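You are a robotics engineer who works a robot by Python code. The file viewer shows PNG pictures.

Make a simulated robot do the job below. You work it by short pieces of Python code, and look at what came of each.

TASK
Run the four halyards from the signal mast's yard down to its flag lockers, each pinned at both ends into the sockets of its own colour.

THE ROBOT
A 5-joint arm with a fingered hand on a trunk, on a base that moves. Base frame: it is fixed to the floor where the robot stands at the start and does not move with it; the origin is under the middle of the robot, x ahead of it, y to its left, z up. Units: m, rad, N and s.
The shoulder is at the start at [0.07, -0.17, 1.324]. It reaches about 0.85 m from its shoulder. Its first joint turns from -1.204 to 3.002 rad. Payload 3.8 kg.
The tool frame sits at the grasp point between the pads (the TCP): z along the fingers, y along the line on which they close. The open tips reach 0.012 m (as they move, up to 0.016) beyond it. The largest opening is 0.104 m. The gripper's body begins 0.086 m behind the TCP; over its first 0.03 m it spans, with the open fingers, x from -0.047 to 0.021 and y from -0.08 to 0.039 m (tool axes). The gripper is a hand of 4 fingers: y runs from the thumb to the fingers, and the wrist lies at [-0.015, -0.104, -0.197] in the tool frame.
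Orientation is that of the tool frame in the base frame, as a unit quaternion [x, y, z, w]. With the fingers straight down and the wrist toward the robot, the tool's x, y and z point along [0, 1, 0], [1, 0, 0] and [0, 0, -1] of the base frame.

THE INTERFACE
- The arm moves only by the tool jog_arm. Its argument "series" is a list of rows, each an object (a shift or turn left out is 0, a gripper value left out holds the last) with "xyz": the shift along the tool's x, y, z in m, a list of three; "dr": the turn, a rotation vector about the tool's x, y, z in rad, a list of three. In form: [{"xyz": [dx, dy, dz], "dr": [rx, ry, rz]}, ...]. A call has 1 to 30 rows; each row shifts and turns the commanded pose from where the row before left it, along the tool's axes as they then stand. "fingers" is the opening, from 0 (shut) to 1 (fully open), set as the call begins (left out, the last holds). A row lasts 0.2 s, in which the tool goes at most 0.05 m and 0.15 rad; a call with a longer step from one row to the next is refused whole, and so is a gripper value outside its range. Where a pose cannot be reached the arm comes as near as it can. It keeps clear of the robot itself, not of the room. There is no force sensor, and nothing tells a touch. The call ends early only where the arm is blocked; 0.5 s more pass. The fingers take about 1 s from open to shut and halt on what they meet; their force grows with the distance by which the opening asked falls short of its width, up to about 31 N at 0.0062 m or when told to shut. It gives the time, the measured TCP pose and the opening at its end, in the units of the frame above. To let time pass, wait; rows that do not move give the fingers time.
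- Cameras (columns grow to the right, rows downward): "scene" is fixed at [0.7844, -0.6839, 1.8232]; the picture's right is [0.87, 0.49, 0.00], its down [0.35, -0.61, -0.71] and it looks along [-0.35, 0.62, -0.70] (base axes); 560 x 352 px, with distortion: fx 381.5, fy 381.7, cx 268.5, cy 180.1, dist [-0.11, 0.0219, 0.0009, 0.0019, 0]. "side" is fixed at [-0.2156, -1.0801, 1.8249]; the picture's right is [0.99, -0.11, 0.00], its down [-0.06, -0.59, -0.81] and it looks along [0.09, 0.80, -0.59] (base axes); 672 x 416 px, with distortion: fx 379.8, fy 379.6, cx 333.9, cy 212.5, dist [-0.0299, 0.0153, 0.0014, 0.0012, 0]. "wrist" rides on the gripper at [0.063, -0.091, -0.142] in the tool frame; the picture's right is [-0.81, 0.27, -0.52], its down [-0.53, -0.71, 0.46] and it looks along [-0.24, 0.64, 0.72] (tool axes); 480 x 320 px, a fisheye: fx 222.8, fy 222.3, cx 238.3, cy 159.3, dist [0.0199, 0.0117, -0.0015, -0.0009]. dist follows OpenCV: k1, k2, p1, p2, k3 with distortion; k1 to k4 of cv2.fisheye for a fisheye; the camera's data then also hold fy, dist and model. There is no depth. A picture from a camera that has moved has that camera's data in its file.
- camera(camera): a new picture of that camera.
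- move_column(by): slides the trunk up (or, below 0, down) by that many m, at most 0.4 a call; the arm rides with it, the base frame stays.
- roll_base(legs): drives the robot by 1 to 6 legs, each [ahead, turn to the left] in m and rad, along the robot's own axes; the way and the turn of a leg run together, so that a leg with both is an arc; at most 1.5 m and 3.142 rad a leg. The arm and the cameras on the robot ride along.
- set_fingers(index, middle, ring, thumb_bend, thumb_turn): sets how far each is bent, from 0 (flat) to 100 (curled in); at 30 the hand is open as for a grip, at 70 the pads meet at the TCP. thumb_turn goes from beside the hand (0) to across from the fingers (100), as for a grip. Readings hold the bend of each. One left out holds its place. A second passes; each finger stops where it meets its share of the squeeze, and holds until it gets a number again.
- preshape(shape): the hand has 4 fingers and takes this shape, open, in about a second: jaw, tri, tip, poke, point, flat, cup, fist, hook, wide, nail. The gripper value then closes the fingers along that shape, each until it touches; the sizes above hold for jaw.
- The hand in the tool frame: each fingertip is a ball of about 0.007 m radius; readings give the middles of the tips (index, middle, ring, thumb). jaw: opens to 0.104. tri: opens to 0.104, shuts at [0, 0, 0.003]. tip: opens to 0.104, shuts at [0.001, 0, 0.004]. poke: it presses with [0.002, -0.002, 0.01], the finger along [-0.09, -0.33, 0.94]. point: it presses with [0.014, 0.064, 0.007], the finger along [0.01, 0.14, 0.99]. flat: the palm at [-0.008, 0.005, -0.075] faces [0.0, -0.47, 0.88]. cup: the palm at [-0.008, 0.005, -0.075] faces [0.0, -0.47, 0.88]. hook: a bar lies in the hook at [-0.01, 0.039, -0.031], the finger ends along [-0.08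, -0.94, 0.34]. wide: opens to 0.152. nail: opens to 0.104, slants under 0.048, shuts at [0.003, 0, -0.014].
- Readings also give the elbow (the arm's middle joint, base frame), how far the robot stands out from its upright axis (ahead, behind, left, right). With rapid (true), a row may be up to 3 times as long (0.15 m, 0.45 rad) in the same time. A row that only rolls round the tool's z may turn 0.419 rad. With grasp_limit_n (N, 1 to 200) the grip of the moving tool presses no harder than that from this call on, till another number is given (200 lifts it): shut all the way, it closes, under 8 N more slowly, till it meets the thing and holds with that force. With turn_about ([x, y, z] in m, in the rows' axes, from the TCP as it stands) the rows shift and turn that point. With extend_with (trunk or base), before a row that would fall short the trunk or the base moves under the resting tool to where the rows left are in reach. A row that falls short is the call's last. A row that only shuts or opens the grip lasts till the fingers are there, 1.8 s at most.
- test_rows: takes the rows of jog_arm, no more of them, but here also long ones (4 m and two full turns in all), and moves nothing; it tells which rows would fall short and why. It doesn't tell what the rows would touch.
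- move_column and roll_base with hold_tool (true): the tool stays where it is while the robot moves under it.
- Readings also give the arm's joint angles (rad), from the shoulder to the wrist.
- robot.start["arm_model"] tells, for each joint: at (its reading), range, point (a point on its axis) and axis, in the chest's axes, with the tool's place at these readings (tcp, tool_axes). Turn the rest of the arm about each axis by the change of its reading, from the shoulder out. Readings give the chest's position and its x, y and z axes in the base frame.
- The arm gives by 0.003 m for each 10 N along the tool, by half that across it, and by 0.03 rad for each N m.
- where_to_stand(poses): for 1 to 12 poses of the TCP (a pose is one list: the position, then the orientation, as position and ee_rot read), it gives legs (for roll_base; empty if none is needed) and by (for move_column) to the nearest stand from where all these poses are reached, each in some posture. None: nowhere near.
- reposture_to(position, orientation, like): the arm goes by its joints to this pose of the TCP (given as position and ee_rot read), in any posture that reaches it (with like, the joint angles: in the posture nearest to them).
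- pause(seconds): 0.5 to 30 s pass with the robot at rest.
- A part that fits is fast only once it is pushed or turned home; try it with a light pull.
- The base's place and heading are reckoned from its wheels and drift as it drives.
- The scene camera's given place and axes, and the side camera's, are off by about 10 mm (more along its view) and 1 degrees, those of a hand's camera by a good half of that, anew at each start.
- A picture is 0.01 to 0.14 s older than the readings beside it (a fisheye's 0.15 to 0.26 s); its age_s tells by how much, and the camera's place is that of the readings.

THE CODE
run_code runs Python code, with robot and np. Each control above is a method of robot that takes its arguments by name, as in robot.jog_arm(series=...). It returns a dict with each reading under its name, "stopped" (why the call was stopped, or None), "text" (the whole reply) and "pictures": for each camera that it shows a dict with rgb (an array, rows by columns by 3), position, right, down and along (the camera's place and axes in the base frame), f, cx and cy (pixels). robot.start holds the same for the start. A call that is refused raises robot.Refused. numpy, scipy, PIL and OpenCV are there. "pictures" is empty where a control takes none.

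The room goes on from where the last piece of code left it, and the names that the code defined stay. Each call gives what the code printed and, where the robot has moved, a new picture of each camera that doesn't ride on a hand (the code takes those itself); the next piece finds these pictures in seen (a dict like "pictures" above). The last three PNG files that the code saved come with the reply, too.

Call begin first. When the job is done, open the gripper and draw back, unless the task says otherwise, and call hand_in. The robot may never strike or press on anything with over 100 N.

Request:
begin()

```text
The code runs in /workdir/runs/start0.
clock: 0.0
position: [0.3839, -0.1611, 0.9814]
ee_rot: [0.709, 0.705, -0.004, 0.004]
width: 0.1037
shape: jaw
bend: [30.0, 30.0, 30.0, 30.0, 97.0]
fingertips: [[0.0064, 0.0581, 0.0029], [-0.0116, 0.0591, 0.0034], [-0.028, 0.0591, 0.0003], [0.0002, -0.0587, 0.002]]
joint angles: [-0.084, 0.017, 0.0, 2.51, 0.0, -1.782, 0.012]
elbow: [0.0706, -0.1738, 0.9825]
trunk travel left (down, up): [-0.777, 0.163]
robot x, y, heading: [-0.0023, 0.0021, 0.0]
stands out: [0.46, 0.272, 0.309, 0.309]
chest position: [-0.0003, -0.0003, 1.3239]
chest axes: [[1.0, 0.0, 0.0], [0.0, 1.0, 0.0001], [0.0, -0.0001, 1.0]]
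at 0 s; pictures: scene, side
```

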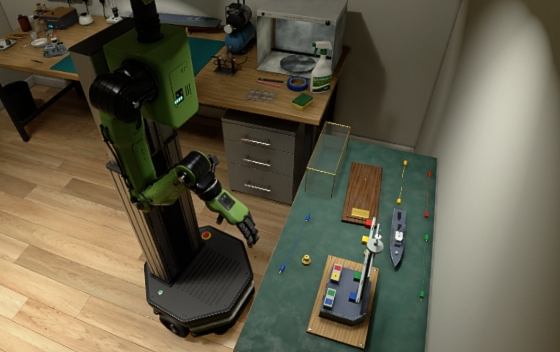

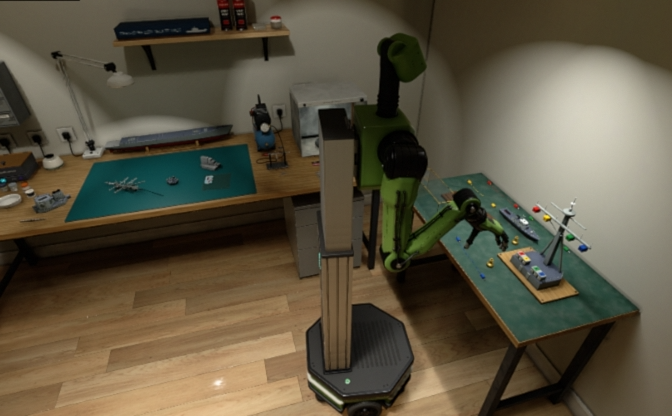

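```python
from PIL import Image
import cv2
print(robot.start.keys())
print(robot.start['arm_model'])
def save(img,name,scale=1,box=None):
    im=Image.fromarray(np.asarray(img).astype(np.uint8))
    if box: im=im.crop(box)
    if scale!=1: im=im.resize((int(im.width*scale),int(im.height*scale)),Image.LANCZOS)
    im.save(name)
P=robot.start['pictures']
print({k:{kk:vv for kk,vv in v.items() if kk!='rgb'} for k,v in P.items()})
save(P['scene']['rgb'],'a.png',5,(250,120,460,352))
save(P['side']['rgb'],'b.png',5,(420,160,650,350))
r=robot.camera(camera='wrist')
print({k:v for k,v in r.items() if k!='pictures'})
w=r['pictures']['wrist']
print({kk:vv for kk,vv in w.items() if kk!='rgb'})
save(w['rgb'],'c.png',2.5)
```

```text
dict_keys(['stopped', 'text', 'clock', 'position', 'ee_rot', 'width', 'shape', 'bend', 'fingertips', 'joint angles', 'elbow', 'trunk travel left (down, up)', 'robot x, y, heading', 'stands out', 'chest position', 'chest axes', 'pictures', 'arm_model'])
{'at': [-0.08325, 0.01798, 0.0, 2.50996, 0.0, -1.78128, 0.01134], 'range': [[-1.15192, 2.96706], [-0.40143, 2.56563], [0.0, 0.0], [0.03491, 2.51327], [0.0, 0.0], [-2.00713, 2.00713], [-3.00197, 3.00197]], 'point': [[0.07, -0.1003, 0.0001], [0.07, -0.1694, 0.0001], [0.0615, -0.1713, -0.1014], [0.0713, -0.1755, -0.3407], [0.1532, -0.1745, -0.2916], [0.2795, -0.1717, -0.1461], [0.3126, -0.1725, -0.19]], 'axis': [[0.0, -1.0, 0.0001], [-0.9965, 0.0, 0.0831], [0.0, 0.0, 0.0], [0.0015, -0.9998, 0.018], [0.0, 0.0, 0.0], [0.0015, -0.9998, 0.018], [0.6016, -0.0135, -0.7987]], 'slides': [False, False, False, False, False, False, False], 'tcp': [0.384, -0.1597, -0.3435], 'tool_axes': [[0.0076, 0.9999, -0.0112], [1.0, -0.0076, -0.0001], [-0.0002, -0.0112, -0.9999]]}
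{'scene': {'position': array([ 0.7844, -0.6839,  1.8232]), 'right': array([0.8705, 0.4922, 0.    ]), 'down': array([ 0.3456, -0.6112, -0.712 ]), 'along': array([-0.3504,  0.6198, -0.7022]), 'f': 381.5, 'cx': 268.5, 'cy': 180.1, 'fy': 381.7, 'dist': array([-0.11  ,  0.0219,  0.0009,  0.0019,  0.    ]), 'model': 'radial', 'age_s': 0.09}, 'wrist': {'position': array([ 0.2944, -0.0954,  1.1222]), 'right': array([ 0.2691, -0.8063,  0.5268]), 'down': array([-0.7174, -0.5327, -0.4489]), 'along': array([ 0.6426, -0.2571, -0.7218]), 'f': 222.8, 'cx': 238.3, 'cy': 159.3, 'fy': 222.3, 'dist': array([ 0.0199,  0.0117, -0.0015, -0.0009]), 'model': 'fisheye', 'age_s': 0.208}, 'side': {'position': array([-0.2156, -1.0801,  1.8249]), 'right': array([ 0.9944, -0.1057,  0.    ]), 'down': array([-0.0627, -0.5896, -0.8052]), 'along': array([ 0.0851,  0.8007, -0.593 ]), 'f': 379.8, 'cx': 333.9, 'cy': 212.5, 'fy': 379.6, 'dist': array([-0.0299,  0.0153,  0.0014,  0.0012,  0.    ]), 'model': 'radial', 'age_s': 0.093}}
{'stopped': None, 'text': 'taken', 'taken': ''}
{'position': array([ 0.2944, -0.0954,  1.1222]), 'right': array([ 0.2691, -0.8063,  0.5268]), 'down': array([-0.7174, -0.5327, -0.4489]), 'along': array([ 0.6426, -0.2571, -0.7218]), 'f': 222.8, 'cx': 238.3, 'cy': 159.3, 'fy': 222.3, 'dist': array([ 0.0199,  0.0117, -0.0015, -0.0009]), 'model': 'fisheye', 'age_s': 0.208}
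at 0 s; pictures: a.png, b.png, c.png
```

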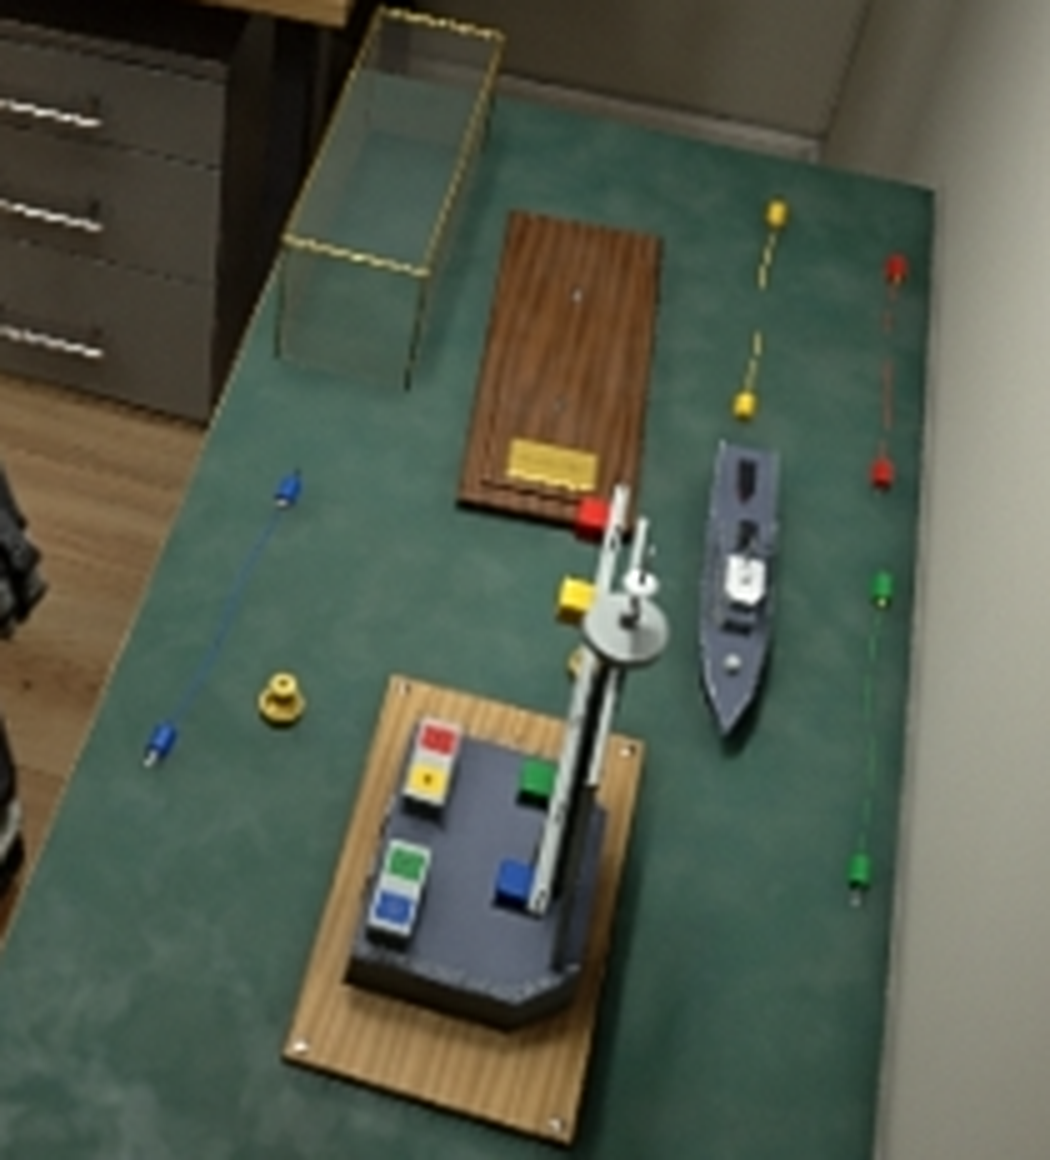

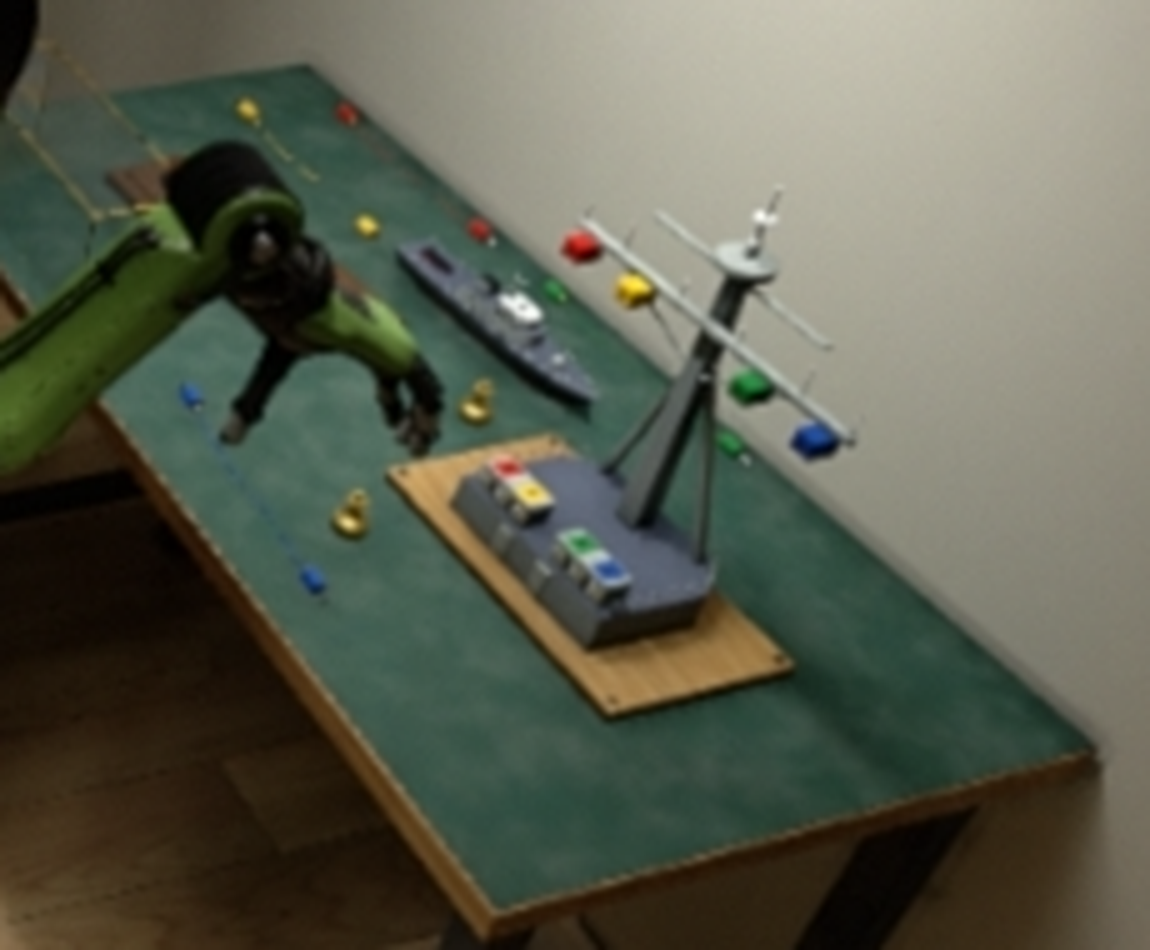

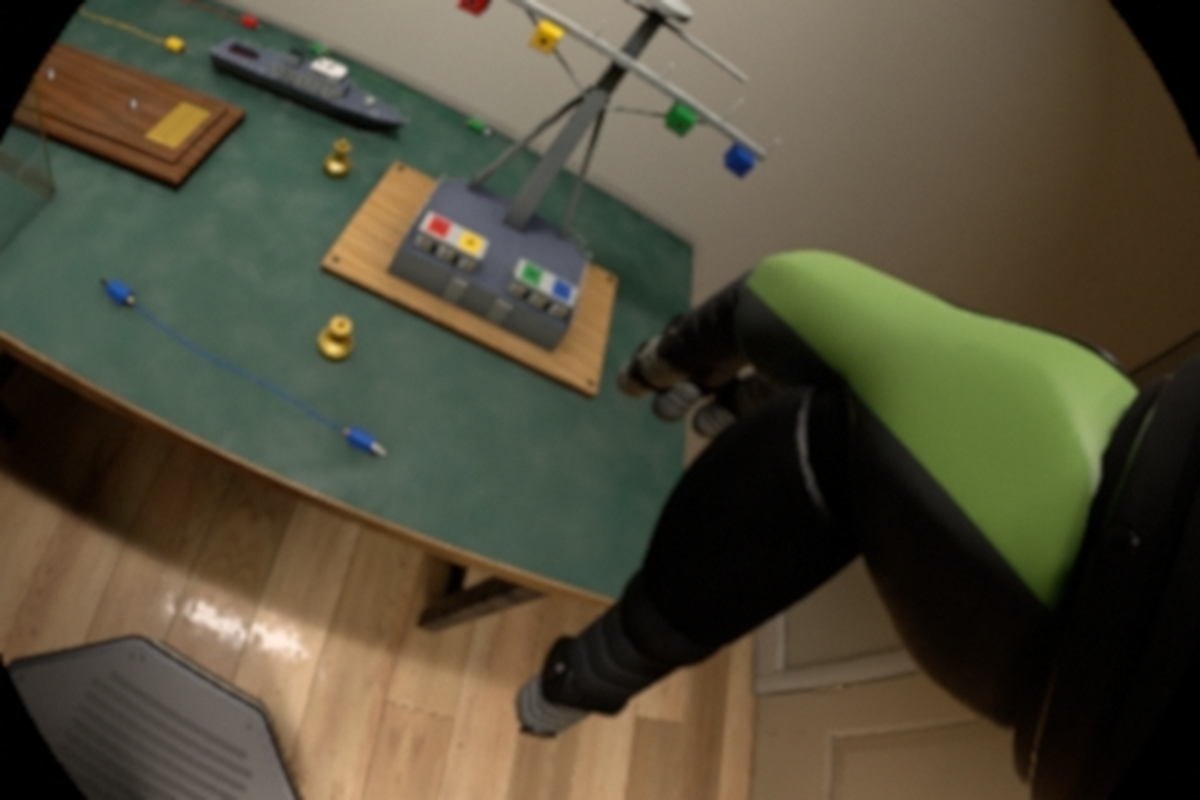

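```python
from scipy.spatial.transform import Rotation as Rot
from scipy.optimize import least_squares
np.set_printoptions(precision=4,suppress=True,linewidth=150)
def camR(c):
    R=np.array([c['right'],c['down'],c['along']]).T
    U,_,Vt=np.linalg.svd(R); return U@Vt
def Kof(c): return np.array([[c['f'],0,c['cx']],[0,c['fy'],c['cy']],[0,0,1.]])
def projc(c,Pc):
    Pc=np.atleast_2d(Pc).astype(float); d=np.asarray(c['dist'],float)
    if c['model']=='fisheye':
        r=np.hypot(Pc[:,0],Pc[:,1])+1e-12; th=np.arctan2(r,Pc[:,2])
        td=th*(1+d[0]*th**2+d[1]*th**4+d[2]*th**6+d[3]*th**8)
        return np.c_[c['f']*td*Pc[:,0]/r+c['cx'],c['fy']*td*Pc[:,1]/r+c['cy']]
    return cv2.projectPoints(Pc,np.zeros(3),np.zeros(3),Kof(c),d)[0].reshape(-1,2)
def proj(c,P):
    P=np.atleast_2d(P); return projc(c,(P-c['position'])@camR(c))
def rayc(c,uv):
    uv=np.array(uv,float).reshape(-1,1,2); d=np.asarray(c['dist'],float)
    if c['model']=='fisheye': n=cv2.fisheye.undistortPoints(uv,Kof(c),d).reshape(-1,2)
    else: n=cv2.undistortPoints(uv,Kof(c),d).reshape(-1,2)
    v=np.c_[n,np.ones(len(n))]; v/=np.linalg.norm(v,axis=1)[:,None]; return v
def ray(c,uv): return (rayc(c,uv)@camR(c).T)[0]
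def tri(obs):
    A=np.zeros((3,3));b=np.zeros(3)
    for c,uv in obs:
        d=ray(c,uv);M=np.eye(3)-np.outer(d,d);A+=M;b+=M@c['position']
    X=np.linalg.solve(A,b)
    return X,[np.round(proj(c,X)[0]-np.array(uv),1).tolist() for c,uv in obs]
def onz(c,uv,z):
    d=ray(c,uv);return c['position']+d*(z-c['position'][2])/d[2]
S=P['scene'];D=P['side'];W=w
A=lambda x,y:(250+x/5-.5,120+y/5-.5)
B=lambda x,y:(420+x/5-.5,160+y/5-.5)
C=lambda x,y:(x/2.5-.5,y/2.5-.5)
pts={'yard red':[(592,517),(582,246),(475,2)],'yard yel':[(576,598),(634,290),(546,36)],'yard grn':[(537,778),(750,385),(681,118)],'yard blu':[(516,882),(815,440),(740,159)],
'lk red':[(439,738),(508,468),(439,227)],'lk yel':[(428,778),(533,492),(471,243)],'lk grn':[(406,862),(581,543),(531,275)],'lk blu':[(395,907),(609,570),(563,291)],
'blueA':[(289,490),(191,395),(119,293)],'blueB':[(160,741),(313,580),(361,440)],'yelB':[(744,405),(367,226),(175,44)],'redB':[(882,472),(481,230),(249,21)],'grnA':[(882,587),(555,291),(317,50)],'grnB':[(860,871),(731,444),(476,126)],
'c1':[(392,676),(386,470),(322,263)],'c2':[(284,1055),(610,712),(595,394)],'brass':[(282,700),(351,520),(336,343)]}
for k,(a,b,c) in pts.items():
    print(k,*tri([(S,A(*a)),(D,B(*b)),(W,C(*c))]))
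for k,(a,b) in {'yelA':[(777,213),(248,109)],'redA':[(897,268),(347,113)],'tabcorner':[(935,190),(310,66)],'masttop':[(632,615),(765,217)]}.items():
    print(k,*tri([(S,A(*a)),(D,B(*b))]))
```

```text
yard red [0.6983 0.0461 0.9635] [[-0.3, 4.7], [-1.8, -3.1], [0.5, -0.2]]
yard yel [ 0.7089 -0.0129  0.9644] [[-0.5, 4.5], [-1.4, -3.3], [-0.0, 0.8]]
yard grn [ 0.7286 -0.1325  0.9662] [[-1.1, 4.5], [-1.0, -3.3], [-0.9, 0.4]]
yard blu [ 0.7396 -0.1923  0.9658] [[-1.4, 4.3], [-0.7, -3.4], [-1.2, 0.7]]
lk red [ 0.6541 -0.0223  0.7926] [[-0.7, 4.3], [-1.5, -2.8], [-0.2, -0.5]]
lk yel [ 0.659  -0.0528  0.7935] [[-0.8, 4.3], [-1.5, -2.7], [-0.3, -0.6]]
lk grn [ 0.6687 -0.1114  0.7925] [[-1.1, 4.2], [-1.2, -2.7], [-0.7, -0.7]]
lk blu [ 0.674  -0.1427  0.7937] [[-1.5, 4.2], [-1.0, -2.6], [-1.0, -0.9]]
blueA [0.4671 0.1634 0.7303] [[-0.6, 3.5], [-1.9, -2.5], [1.3, -1.5]]
blueB [ 0.4832 -0.0689  0.7268] [[-0.8, 3.2], [-1.7, -2.1], [0.5, -1.5]]
yelB [0.7421 0.4019 0.7345] [[-0.5, 4.8], [-1.7, -3.2], [0.4, -0.7]]
redB [0.8542 0.3853 0.7347] [[-0.5, 5.2], [-1.9, -3.4], [0.5, -0.4]]
grnA [0.8799 0.2836 0.7299] [[-0.4, 5.0], [-1.9, -3.2], [0.3, -0.3]]
grnB [0.92   0.052  0.7306] [[-1.0, 5.1], [-1.2, -3.1], [-0.6, -0.3]]
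c1 [0.5996 0.0492 0.7309] [[-0.4, 3.8], [-1.5, -2.7], [0.2, -0.2]]
c2 [ 0.6477 -0.2275  0.7316] [[-1.6, 3.7], [-1.0, -2.4], [-0.9, -1.0]]
brass [ 0.5418 -0.0065  0.7306] [[-0.9, 4.2], [-1.8, -2.7], [0.1, -1.6]]
yelA [0.7059 0.6192 0.7458] [[-0.7, 4.7], [-1.0, -3.5]]
redA [0.8123 0.6029 0.7446] [[-0.8, 4.9], [-1.1, -3.6]]
tabcorner [0.8203 0.7172 0.7415] [[-1.0, 5.6], [-1.0, -4.1]]
masttop [ 0.7426 -0.0746  1.0606] [[-0.1, 1.2], [-0.4, -0.7]]
at 0 s; pictures: none, as the robot has not moved
```

```python
AM=robot.start['arm_model']
JI=[0,1,3,5,6]
q0=np.array(AM['at'])[JI]; JP=np.array(AM['point'])[JI]; JA=np.array(AM['axis'])[JI]; JA/=np.linalg.norm(JA,axis=1)[:,None]
JR=np.array(AM['range'])[JI]
R0=np.array(AM['tool_axes']).T; U_,_,V_=np.linalg.svd(R0); R0=U_@V_; p0=np.array(AM['tcp'])
def rv(v):
    return cv2.Rodrigues(np.asarray(v,float))[0]
def lg(R): return Rot.from_matrix(R).as_rotvec()
def Rz(a): return rv([0,0,a])
def fk(q,ch,full=False):
    # ch=(x,y,z,heading)
    R=Rz(ch[3]);t=np.array(ch[:3],float);pts=[];axs=[]
    for i in range(5):
        pts.append(R@JP[i]+t);axs.append(R@JA[i])
        Ri=rv(JA[i]*(q[i]-q0[i]));t=t+R@(JP[i]-Ri@JP[i]);R=R@Ri
    if full: return R@p0+t,R@R0,pts,axs
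    return R@p0+t,R@R0
st=dict(robot.start)
def upd(r):
    global st
    if 'position' in r: st=r
    return r
def cur():
    return np.array(st['position']),Rot.from_quat(st['ee_rot']).as_matrix()
def curq(): return np.array(st['joint angles'])[JI]
def curch():
    a=st['chest axes'][0]
    return np.r_[st['chest position'],np.arctan2(a[1],a[0])]
print(fk(curq(),curch()),cur())
ims=[]
for sh in ['tip','nail','tri']:
    r=upd(robot.preshape(shape=sh)); print(sh,r['text'])
    r=upd(robot.jog_arm(series=[{}]*2,fingers=0.15)); print(r['text']); print(r['pictures'].keys())
    upd(robot.pause(seconds=0.5))
    ims.append(robot.camera(camera='wrist')['pictures']['wrist']['rgb'])
    ims.append(np.array(Image.fromarray(robot.camera(camera='side')['pictures']['side']['rgb']).crop((440,180,560,260)).resize((480,320),Image.LANCZOS)))
    upd(robot.jog_arm(series=[{}]*2,fingers=1))
save(np.vstack([np.hstack(ims[0:2]),np.hstack(ims[2:4]),np.hstack(ims[4:6])]),'a.png',1.3)
```

```text
(array([ 0.3833, -0.1597,  0.9801]), array([[ 0.0082,  1.    , -0.0016],
       [ 0.9999, -0.0082, -0.0098],
       [-0.0098, -0.0015, -1.    ]])) (array([ 0.3839, -0.1611,  0.9814]), array([[ 0.0057,  1.    , -0.    ],
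       [ 0.9999, -0.0057, -0.0113],
       [-0.0113,  0.    , -0.9999]]))
tip clock: 0.9
position: [0.3839, -0.1611, 0.9815]
ee_rot: [0.709, 0.705, -0.004, 0.004]
width: 0.103
shape: tip
bend: [31.0, 90.0, 92.0, 30.0, 97.0]
fingertips: [[0.0019, 0.0575, 0.0033], [-0.0093, -0.004, -0.0421], [-0.025, -0.0069, -0.05], [0.0002, -0.0587, 0.002]]
joint angles: [-0.084, 0.017, 0.0, 2.51, 0.0, -1.782, 0.012]
elbow: [0.0706, -0.1738, 0.9825]
trunk travel left (down, up): [-0.777, 0.163]
robot x, y, heading: [-0.0023, 0.0021, 0.0]
stands out: [0.451, 0.272, 0.309, 0.309]
chest position: [-0.0003, -0.0003, 1.3239]
chest axes: [[1.0, 0.0, 0.0], [0.0, 1.0, 0.0001], [0.0, -0.0001, 1.0]]
clock: 3.2
position: [0.3839, -0.1611, 0.9815]
ee_rot: [0.709, 0.705, -0.004, 0.004]
width: 0.0149
shape: tip
bend: [64.0, 93.0, 95.0, 65.0, 100.0]
fingertips: [[0.0002, 0.0147, 0.0039], [-0.0095, -0.0034, -0.0468], [-0.0248, -0.0073, -0.0558], [0.0003, -0.0158, 0.0031]]
joint angles: [-0.084, 0.017, 0.0, 2.51, 0.0, -1.782, 0.012]
elbow: [0.0706, -0.1738, 0.9825]
joints allow a turn about the tool's z of: [0.0, 0.0]
trunk travel left (down, up): [-0.777, 0.163]
robot x, y, heading: [-0.0023, 0.0021, 0.0]
stands out: [0.426, 0.272, 0.309, 0.309]
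chest position: [-0.0003, -0.0003, 1.3239]
chest axes: [[1.0, 0.0, 0.0], [0.0, 1.0, 0.0001], [0.0, -0.0001, 1.0]]
dict_keys([])
nail clock: 10.0
position: [0.3839, -0.1611, 0.9815]
ee_rot: [0.709, 0.705, -0.004, 0.004]
width: 0.0958
shape: nail
bend: [31.0, 93.0, 95.0, 34.0, 98.0]
fingertips: [[0.0006, 0.0576, 0.0024], [-0.0095, -0.0034, -0.0468], [-0.0248, -0.0073, -0.0558], [-0.0001, -0.0583, 0.0015]]
joint angles: [-0.084, 0.017, 0.0, 2.51, 0.0, -1.782, 0.012]
elbow: [0.0706, -0.1738, 0.9825]
trunk travel left (down, up): [-0.777, 0.163]
robot x, y, heading: [-0.0023, 0.0021, 0.0]
stands out: [0.45, 0.272, 0.309, 0.309]
chest position: [-0.0003, -0.0003, 1.3239]
chest axes: [[1.0, 0.0, 0.0], [0.0, 1.0, 0.0001], [0.0, -0.0001, 1.0]]
clock: 12.3
position: [0.3839, -0.1611, 0.9815]
ee_rot: [0.709, 0.705, -0.004, 0.004]
width: 0.015
shape: nail
bend: [73.0, 93.0, 95.0, 50.0, 100.0]
fingertips: [[0.0024, 0.0149, -0.0148], [-0.0095, -0.0034, -0.0468], [-0.0249, -0.0063, -0.055], [0.002, -0.0145, -0.0153]]
joint angles: [-0.084, 0.017, 0.0, 2.51, 0.0, -1.782, 0.012]
elbow: [0.0706, -0.1738, 0.9825]
joints allow a turn about the tool's z of: [0.0, 0.0]
trunk travel left (down, up): [-0.777, 0.163]
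robot x, y, heading: [-0.0023, 0.0021, 0.0]
stands out: [0.442, 0.272, 0.309, 0.309]
chest position: [-0.0003, -0.0003, 1.3239]
chest axes: [[1.0, 0.0, 0.0], [0.0, 1.0, 0.0001], [0.0, -0.0001, 1.0]]
dict_keys([])
tri clock: 19.1
position: [0.3839, -0.1611, 0.9814]
ee_rot: [0.709, 0.705, -0.004, 0.004]
width: 0.0942
shape: tri
bend: [31.0, 35.0, 95.0, 35.0, 97.0]
fingertips: [[0.0091, 0.0575, 0.0034], [-0.0094, 0.0533, 0.0038], [-0.0249, -0.0063, -0.055], [-0.0002, -0.0585, 0.0015]]
joint angles: [-0.084, 0.017, 0.0, 2.51, 0.0, -1.782, 0.01]
elbow: [0.0706, -0.1738, 0.9825]
trunk travel left (down, up): [-0.777, 0.163]
robot x, y, heading: [-0.0023, 0.0021, 0.0]
stands out: [0.459, 0.272, 0.309, 0.309]
chest position: [-0.0003, -0.0003, 1.3239]
chest axes: [[1.0, 0.0, 0.0], [0.0, 1.0, 0.0001], [0.0, -0.0001, 1.0]]
clock: 21.3
position: [0.3839, -0.1611, 0.9815]
ee_rot: [0.709, 0.705, -0.004, 0.004]
width: 0.0147
shape: tri
bend: [64.0, 64.0, 95.0, 64.0, 100.0]
fingertips: [[0.0089, 0.0136, 0.0038], [-0.009, 0.0154, 0.0042], [-0.0249, -0.0063, -0.055], [0.0001, -0.0153, 0.0032]]
joint angles: [-0.084, 0.017, 0.0, 2.51, 0.0, -1.782, 0.012]
elbow: [0.0706, -0.1738, 0.9825]
joints allow a turn about the tool's z of: [0.0, 0.0]
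trunk travel left (down, up): [-0.777, 0.163]
robot x, y, heading: [-0.0023, 0.0021, 0.0]
stands out: [0.438, 0.272, 0.309, 0.309]
chest position: [-0.0003, -0.0003, 1.3239]
chest axes: [[1.0, 0.0, 0.0], [0.0, 1.0, 0.0001], [0.0, -0.0001, 1.0]]
dict_keys([])
at 23 s; pictures: scene, side, a.png
```

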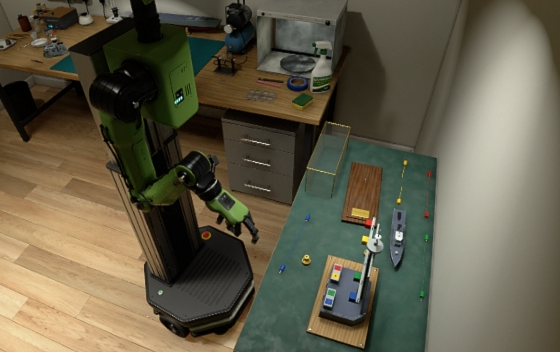

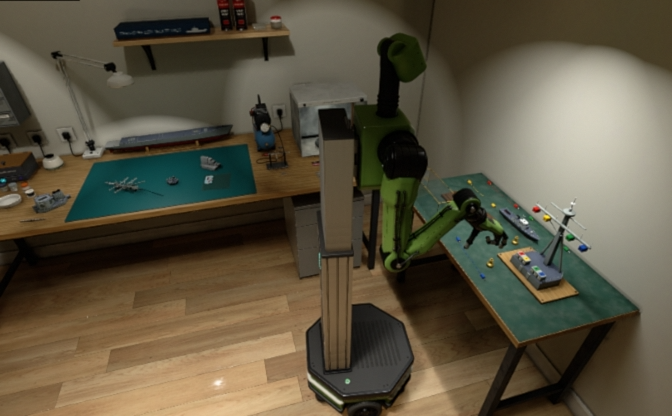

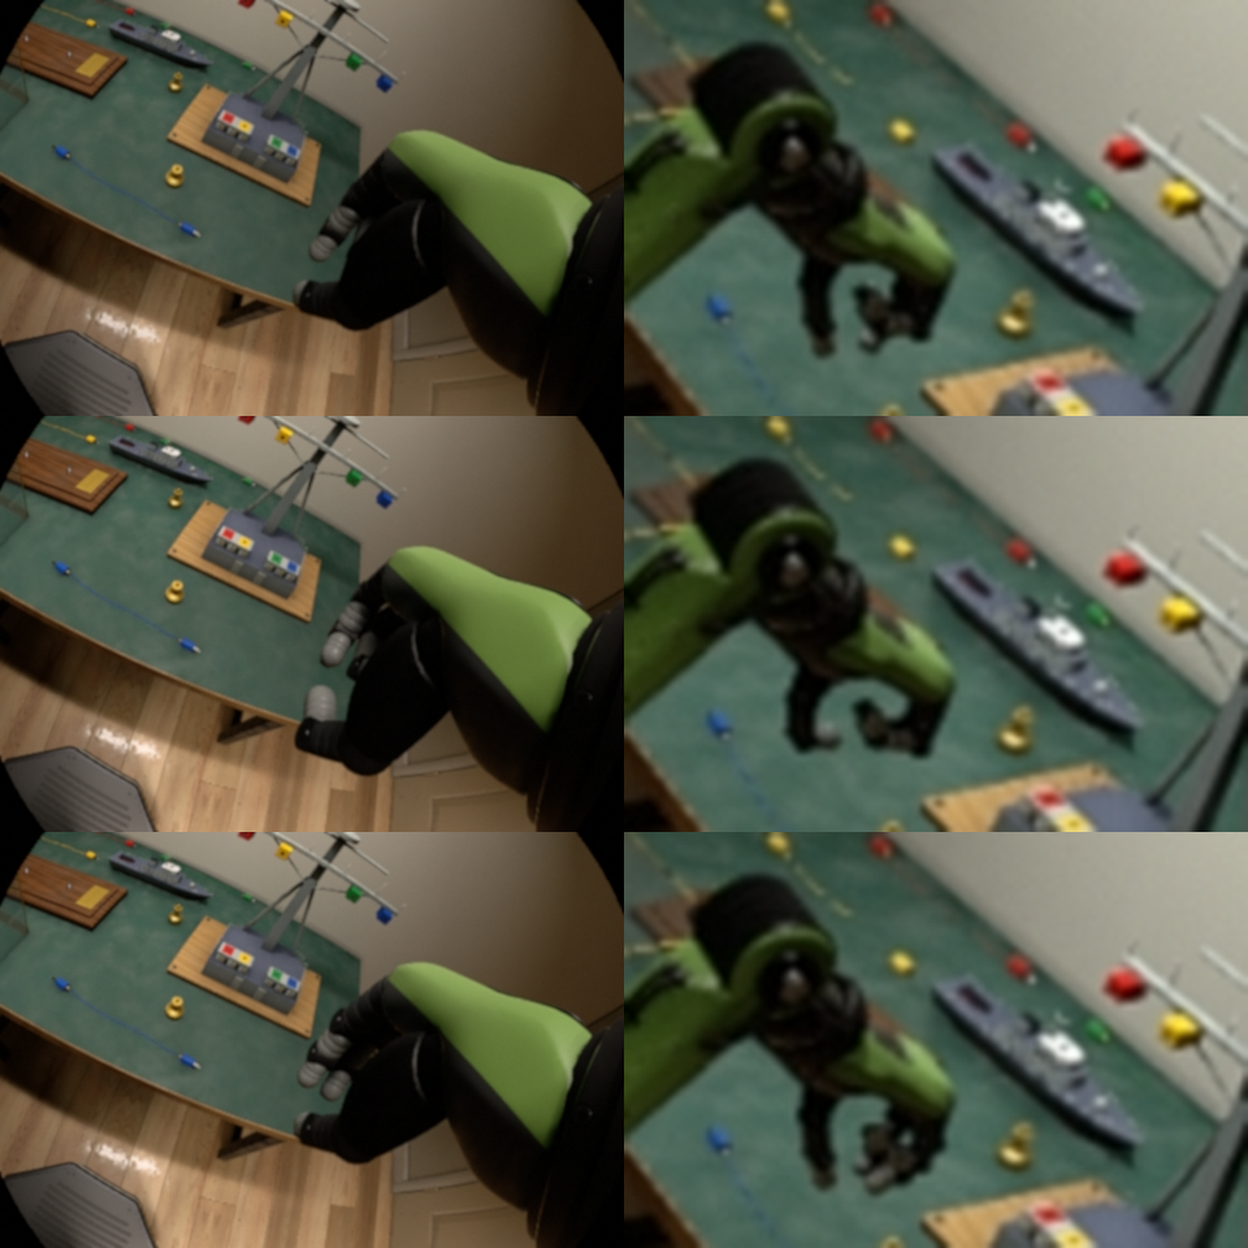

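```python
LOG=[]
def upd(r):
    global st
    if 'position' in r:
        st=r; LOG.append((curq(),curch(),)+cur())
    return r
def short():
    p,R=cur()
    print('t',st['clock'],'p',p,'q',curq(),'ch',curch(),'w',st['width'],'stop',st['stopped'])
def fkc(q,ch):
    # FK corrected so that it matches the present reading
    p,R=fk(q,ch); pm,Rm=cur(); pf,Rf=fk(curq(),curch())
    return p+(pm-pf),R@Rf.T@Rm
def solve(resf,qi=None,ch=None,reg=1e-4,corr=True):
    qi=curq() if qi is None else np.array(qi); ch=curch() if ch is None else ch
    pm,Rm=cur(); pf,Rf=fk(curq(),curch()); dp=pm-pf; dR=Rf.T@Rm
    if not corr: dp=0*dp; dR=np.eye(3)
    lo=JR[:,0]+0.02; hi=JR[:,1]-0.02
    def f(q):
        p,R=fk(q,ch); return np.r_[resf(p+dp,R@dR),reg*(q-qi)]
    s=least_squares(f,np.clip(qi,lo+1e-4,hi-1e-4),bounds=(lo,hi),xtol=1e-10,ftol=1e-12,gtol=1e-12)
    return s.x,s.fun[:-5]
def rows_from(poses):
    p,R=cur(); rows=[]
    for pn,Rn in poses:
        rows.append({'xyz':(R.T@(pn-p)).tolist(),'dr':lg(R.T@Rn).tolist()}); p,R=pn,Rn
    return rows
def qpath(qt,step=0.025,astep=0.1):
    qa=curq(); ch=curch()
    ps=[fkc(qa+(qt-qa)*s,ch) for s in np.linspace(0,1,21)]
    L=max(np.linalg.norm(ps[i+1][0]-ps[i][0]) for i in range(20))*20; An=max(np.linalg.norm(lg(ps[i][1].T@ps[i+1][1])) for i in range(20))*20
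    n=max(1,int(np.ceil(max(L/step,An/astep))))
    return [fkc(qa+(qt-qa)*s,ch) for s in np.linspace(0,1,n+1)[1:]]
def run_poses(poses,**kw):
    while poses:
        r=upd(robot.jog_arm(series=rows_from(poses[:30]),**kw)); poses=poses[30:]
        if r['stopped']: print('STOPPED',r['stopped']); break
    return r
SH=[]
def shot(wait=0.0):
    if wait: upd(robot.pause(seconds=wait))
    c=robot.camera(camera='wrist')['pictures']['wrist']; c['tool']=cur(); c['st']=st; SH.append(c); return c
TH=np.radians(9.8); EU=np.array([np.cos(TH),np.sin(TH),0]); EV=np.array([-np.sin(TH),np.cos(TH),0]); EZ=np.array([0,0,1.])
upd(robot.preshape(shape='tip'))
upd(robot.jog_arm(series=[{}],fingers=0.25))
Rd=np.array([[0,1,0],[1,0,0],[0,0,-1.]]).T
tg=np.array([0.46,-0.13,0.80])
q,res=solve(lambda p,R:np.r_[p-tg,0.05*lg(Rd.T@R)])
print(q,res)
poses=qpath(q); print([p[0] for p in poses])
print(robot.test_rows(series=rows_from(poses))['text'])
r=run_poses(poses); print(r['text']); print(poses[-1][0]-cur()[0],lg(poses[-1][1].T@cur()[1]))
c=shot(0.5); save(c['rgb'],'a.png',2.5)
```

```text
[-0.0843 -0.0552  1.7999 -1.0709 -0.0314] [ 0.     -0.0002 -0.     -0.0001  0.0017 -0.0011]
[array([ 0.3985, -0.1589,  0.9645]), array([ 0.4118, -0.1564,  0.9465]), array([ 0.4236, -0.1537,  0.9274]), array([ 0.4338, -0.1506,  0.9075]), array([ 0.4424, -0.1472,  0.8869]), array([ 0.4494, -0.1435,  0.8657]), array([ 0.4547, -0.1394,  0.8441]), array([ 0.4582, -0.135 ,  0.8221]), array([ 0.46  , -0.1302,  0.8   ])]
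every row is in reach
fingertips at the last pose, as now bent (base frame): [[0.478, -0.129, 0.795], [0.456, -0.14, 0.847], [0.454, -0.156, 0.853], [0.441, -0.129, 0.796]]
clock: 28.5
position: [0.4592, -0.1292, 0.7987]
ee_rot: [0.7, 0.714, 0.013, -0.015]
width: 0.0244
shape: tip
bend: [59.0, 93.0, 95.0, 61.0, 100.0]
fingertips: [[-0.0002, 0.0205, 0.0036], [-0.0092, -0.0039, -0.0468], [-0.0249, -0.0063, -0.055], [0.0005, -0.0209, 0.003]]
joint angles: [-0.082, -0.054, 0.0, 1.798, 0.0, -1.075, -0.028]
elbow: [0.0714, -0.1497, 0.9854]
joints allow a turn about the tool's z of: [0.0, 0.0]
trunk travel left (down, up): [-0.777, 0.163]
robot x, y, heading: [-0.0023, 0.0021, 0.0]
stands out: [0.506, 0.272, 0.309, 0.309]
chest position: [-0.0001, -0.0002, 1.3239]
chest axes: [[1.0, 0.0, -0.0002], [0.0, 1.0, 0.0], [0.0002, 0.0, 1.0]]
[ 0.0008 -0.001   0.0013] [0.004  0.0051 0.0032]
at 29 s; pictures: scene, side, a.png
```

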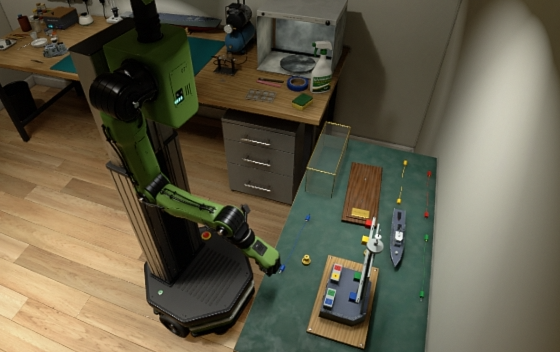

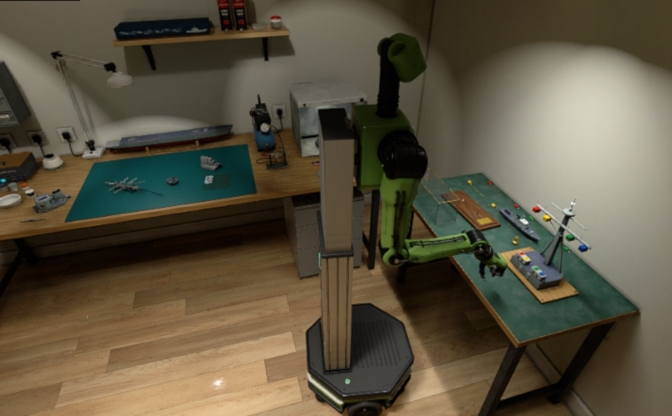

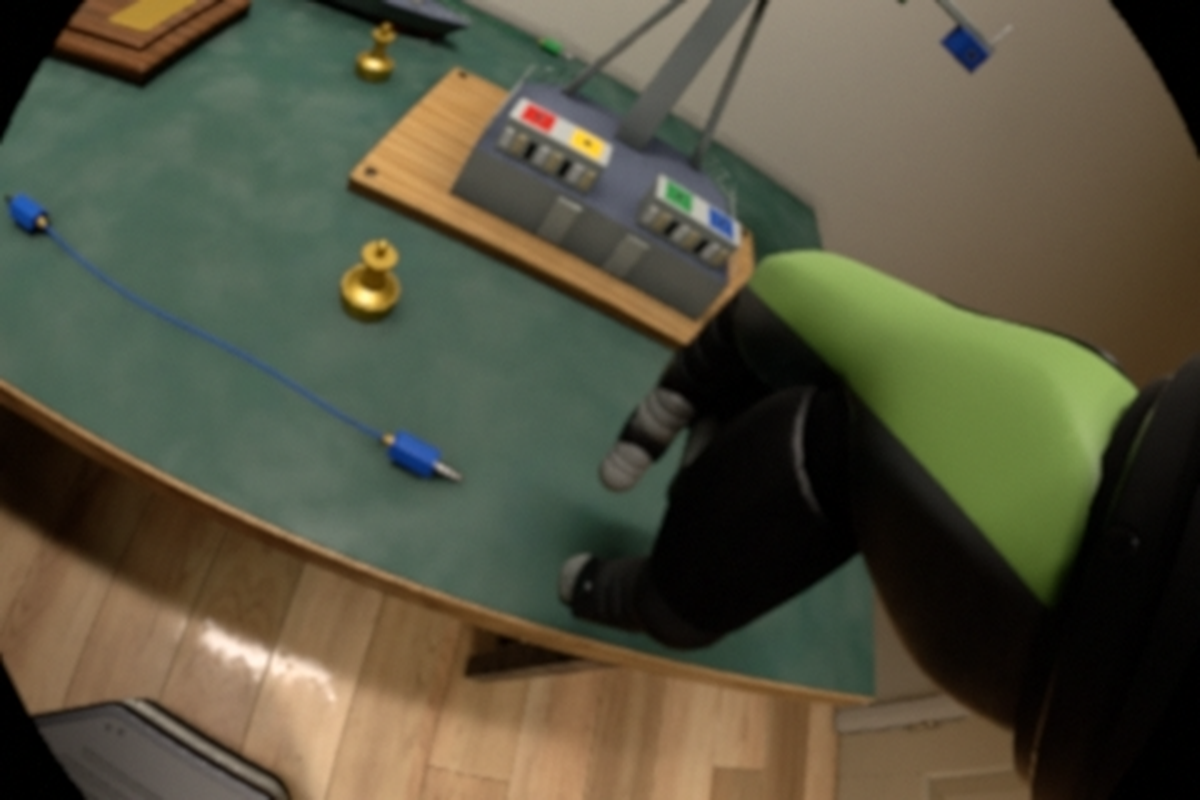

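```python
def shot(wait=0.0,n=4):
    if wait: upd(robot.pause(seconds=wait))
    cs=[robot.camera(camera='wrist')['pictures']['wrist'] for i in range(n)]
    c=dict(cs[-1]); c['rgb']=np.mean([x['rgb'] for x in cs],axis=0).astype(np.float32); c['tool']=cur(); c['st']=st; SH.append(c); return c
def zoom(c,X,half=0.04,N=600,up=(0,0,1),gain=None):
    X=np.array(X,float); z=X-c['position']; d=np.linalg.norm(z); z/=d
    x=np.cross(z,np.array(up,float)); x/=np.linalg.norm(x); y=np.cross(z,x)
    g=(np.arange(N)-(N-1)/2)*2*half/N
    G=X+g[None,:,None]*x+g[:,None,None]*y
    uv=proj(c,G.reshape(-1,3)).reshape(N,N,2).astype(np.float32)
    im=cv2.remap(np.asarray(c['rgb'],np.float32),uv[...,0],uv[...,1],cv2.INTER_CUBIC)
    if gain: im=255*(np.clip(im,0,255)/255)**gain
    return np.clip(im,0,255).astype(np.uint8),uv
def goto(tg,Rd,wr=0.05,**kw):
    q,res=solve(lambda p,R:np.r_[p-tg,wr*lg(Rd.T@R)])
    r=run_poses(qpath(q),**kw); return q,res
a=robot.camera(camera='wrist')['pictures']['wrist']['rgb'];b=robot.camera(camera='wrist')['pictures']['wrist']['rgb'];print(np.abs(a.astype(float)-b).mean())
c1=shot()
print(goto(np.array([0.50,-0.135,0.765]),Rd)); short()
c2=shot(0.5)
X=np.array([0.483,-0.069,0.727])
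save(np.hstack([zoom(c1,X,0.03,up=EU)[0],zoom(c2,X,0.03,up=EU)[0]]),'a.png')
save(c2['rgb'],'b.png',2.5)
```

```text
1.802634548611111
(array([ 0.0396, -0.0357,  1.5487, -0.9441, -0.0187]), array([ 0.    , -0.0001, -0.    , -0.    ,  0.0011, -0.0008]))
t 30.1 p [ 0.502  -0.1347  0.7651] q [ 0.038 -0.035  1.55  -0.939 -0.021] ch [-0.0004 -0.0002  1.3239  0.    ] w 0.0244 stop None
at 31 s; pictures: scene, side, a.png, b.png
```

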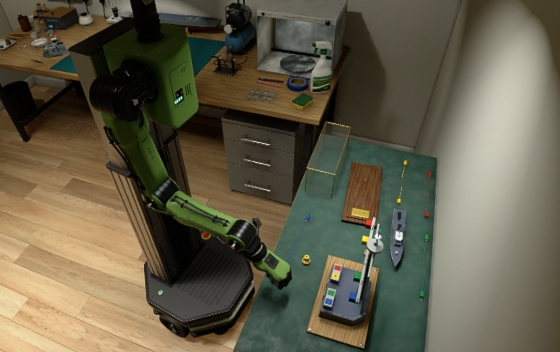

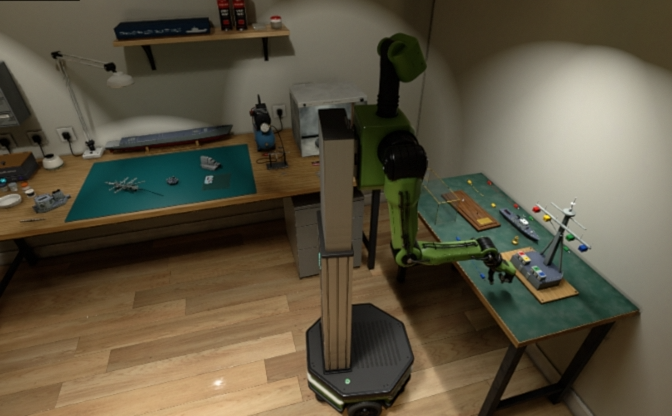

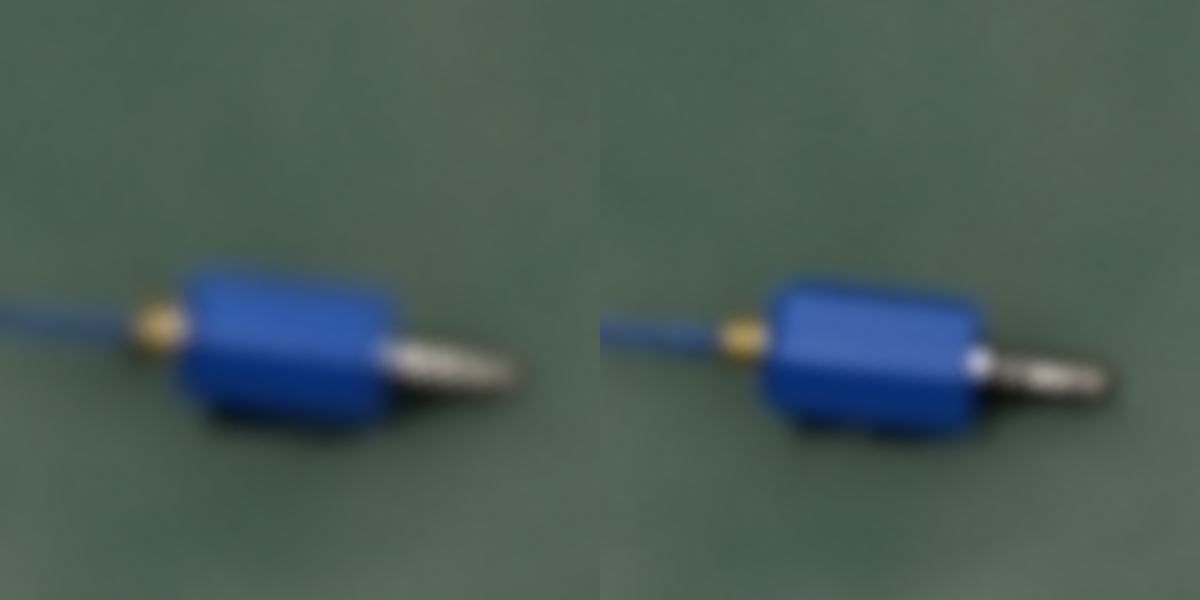

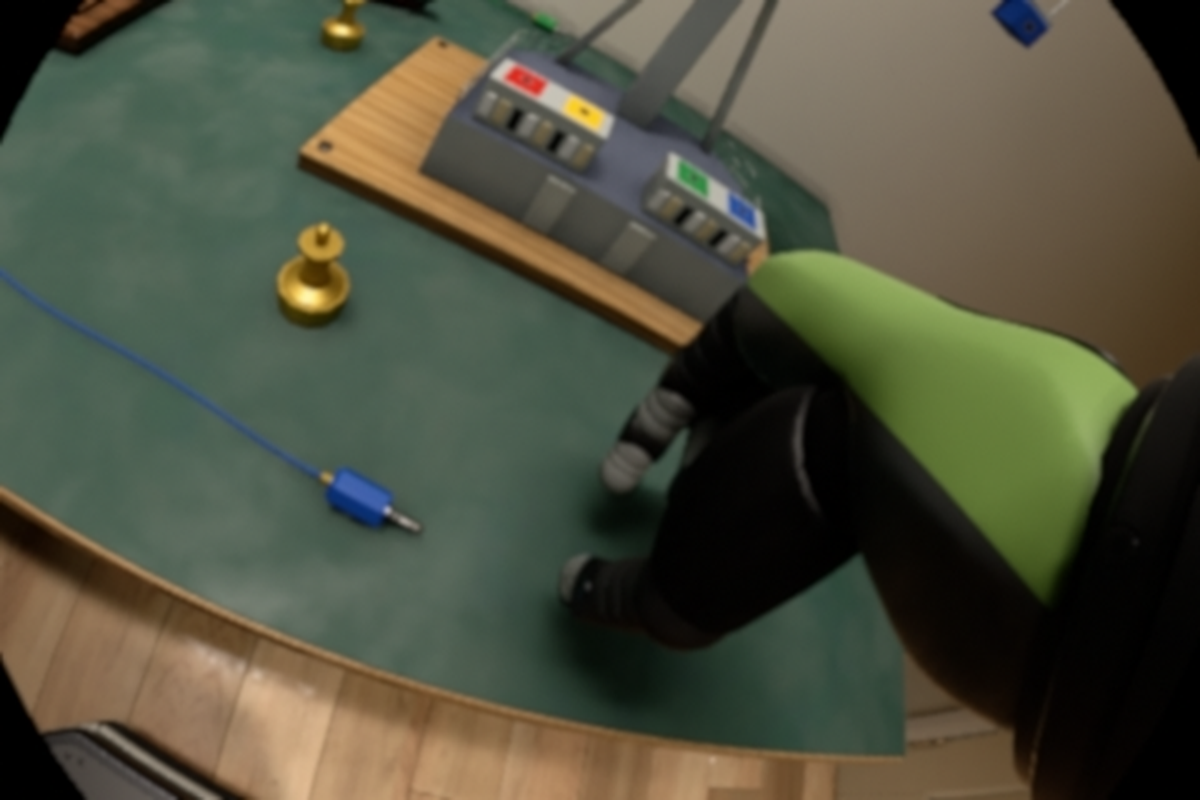

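```python
TF=np.array([EU,EV,EZ])
def T(X): return np.asarray(X)@TF.T
def Bs(X): return np.asarray(X,float)@TF
C0=W
for k,obs in {'lk yel':[(C0,C(471,243)),(c1,C(588,144)),(c2,C(585,111))],'screw':[(C0,C(336,262)),(c1,C(370,171)),(c2,C(325,147))],'screw2':[(C0,C(401,168)),(c1,C(462,75)),(c2,C(442,44))],
 'yblu':[(C0,C(740,159)),(c1,C(966,48)),(c2,C(1020,21))],'plugB':[(C0,C(361,440)),(c1,C(413,454)),(c2,C(358,497))],'grnB':[(C0,C(476,126)),(c1,C(550,46)),(c2,C(544,22))],
 'tabNR':[(c1,C(873,695)),(c2,C(904,754))],'tabFR':[(C0,C(692,243)),(c1,C(815,207)),(c2,C(829,205))],'deckL':[(C0,C(390,268)),(c1,C(452,190)),(c2,C(421,169))]}.items():
    X,e=tri(obs); print(k,X,T(X),e)
for k,(a,b,c) in pts.items():
    print(k,T(tri([(S,A(*a)),(D,B(*b)),(W,C(*c))])[0]))
for k,a,z in [('glass',(408,388),.722),('glass',(278,358),.722),('glass top',(427,273),.84),('glass top',(287,239),.84),('glass top',(502,36),.84),('glass top',(382,10),.84),('plinth',(457,503),.73),('plinth',(662,238),.73),('plinth',(512,211),.73),('bow',(727,735),.745),('stern',(721,441),.745),('stern',(777,452),.745),('far edge',(874,1150),.722),('far edge',(935,190),.722),('red',(882,472),.728),('grn',(860,871),.728),('lk',(428,778),.7935)]:
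    print(k,T(onz(S,A(*a),z)))
```

```text
lk yel [ 0.6532 -0.0536  0.7974] [ 0.6345 -0.164   0.7974] [[-0.5, -0.2], [0.2, -0.6], [0.7, 1.1]]
screw [0.5971 0.0376 0.7428] [ 0.5948 -0.0646  0.7428] [[-1.0, 0.1], [0.7, 0.1], [1.1, -0.3]]
screw2 [0.7566 0.0668 0.7374] [ 0.757  -0.063   0.7374] [[-0.7, -0.0], [0.2, -0.5], [0.9, 0.6]]
yblu [ 0.734  -0.1921  0.9705] [ 0.6906 -0.3143  0.9705] [[0.0, 0.1], [0.0, -0.3], [-0.1, 0.1]]
plugB [ 0.4727 -0.0689  0.7385] [ 0.454  -0.1483  0.7385] [[-1.2, 0.2], [0.9, -0.6], [1.7, 0.2]]
grnB [0.9133 0.0504 0.7345] [ 0.9086 -0.1058  0.7345] [[-0.7, -0.2], [0.4, -0.1], [0.5, 0.5]]
tabNR [ 0.4745 -0.3682  0.7299] [ 0.405  -0.4436  0.7299] [[0.1, -0.1], [-0.1, 0.1]]
tabFR [ 0.9884 -0.2865  0.7364] [ 0.9252 -0.4505  0.7364] [[0.3, 0.7], [-0.1, -0.4], [-0.4, -0.5]]
deckL [0.6369 0.001  0.7298] [ 0.6278 -0.1074  0.7298] [[-1.1, -0.1], [0.2, -0.3], [1.8, 0.5]]
yard red [ 0.696  -0.0735  0.9635]
yard yel [ 0.6963 -0.1334  0.9644]
yard grn [ 0.6955 -0.2546  0.9662]
yard blu [ 0.6961 -0.3154  0.9658]
lk red [ 0.6408 -0.1333  0.7926]
lk yel [ 0.6404 -0.1642  0.7935]
lk grn [ 0.6399 -0.2236  0.7925]
lk blu [ 0.6399 -0.2553  0.7937]
blueA [0.4881 0.0815 0.7303]
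blueB [ 0.4644 -0.1502  0.7268]
yelB [0.7997 0.2697 0.7345]
redB [0.9074 0.2343 0.7347]
grnA [0.9154 0.1297 0.7299]
grnB [ 0.9155 -0.1053  0.7306]
c1 [ 0.5992 -0.0535  0.7309]
c2 [ 0.5995 -0.3344  0.7316]
brass [ 0.5328 -0.0987  0.7306]
glass [0.5449 0.2373 0.722 ]
glass [0.4392 0.2343 0.722 ]
glass top [0.5437 0.245  0.84  ]
glass top [0.4349 0.2457 0.84  ]
glass top [0.5405 0.558  0.84  ]
glass top [0.434  0.5592 0.84  ]
plinth [0.6065 0.1281 0.73  ]
plinth [0.7118 0.4737 0.73  ]
plinth [0.5836 0.4638 0.73  ]
bow [ 0.82   -0.0208  0.745 ]
stern [0.7848 0.2417 0.745 ]
stern [0.8268 0.2448 0.745 ]
far edge [ 0.9428 -0.2639  0.722 ]
far edge [0.9383 0.6325 0.722 ]
red [0.909  0.2678 0.728 ]
grn [ 0.9177 -0.0842  0.728 ]
lk [ 0.6393 -0.1486  0.7935]
at 31 s; pictures: none, as the robot has not moved
```

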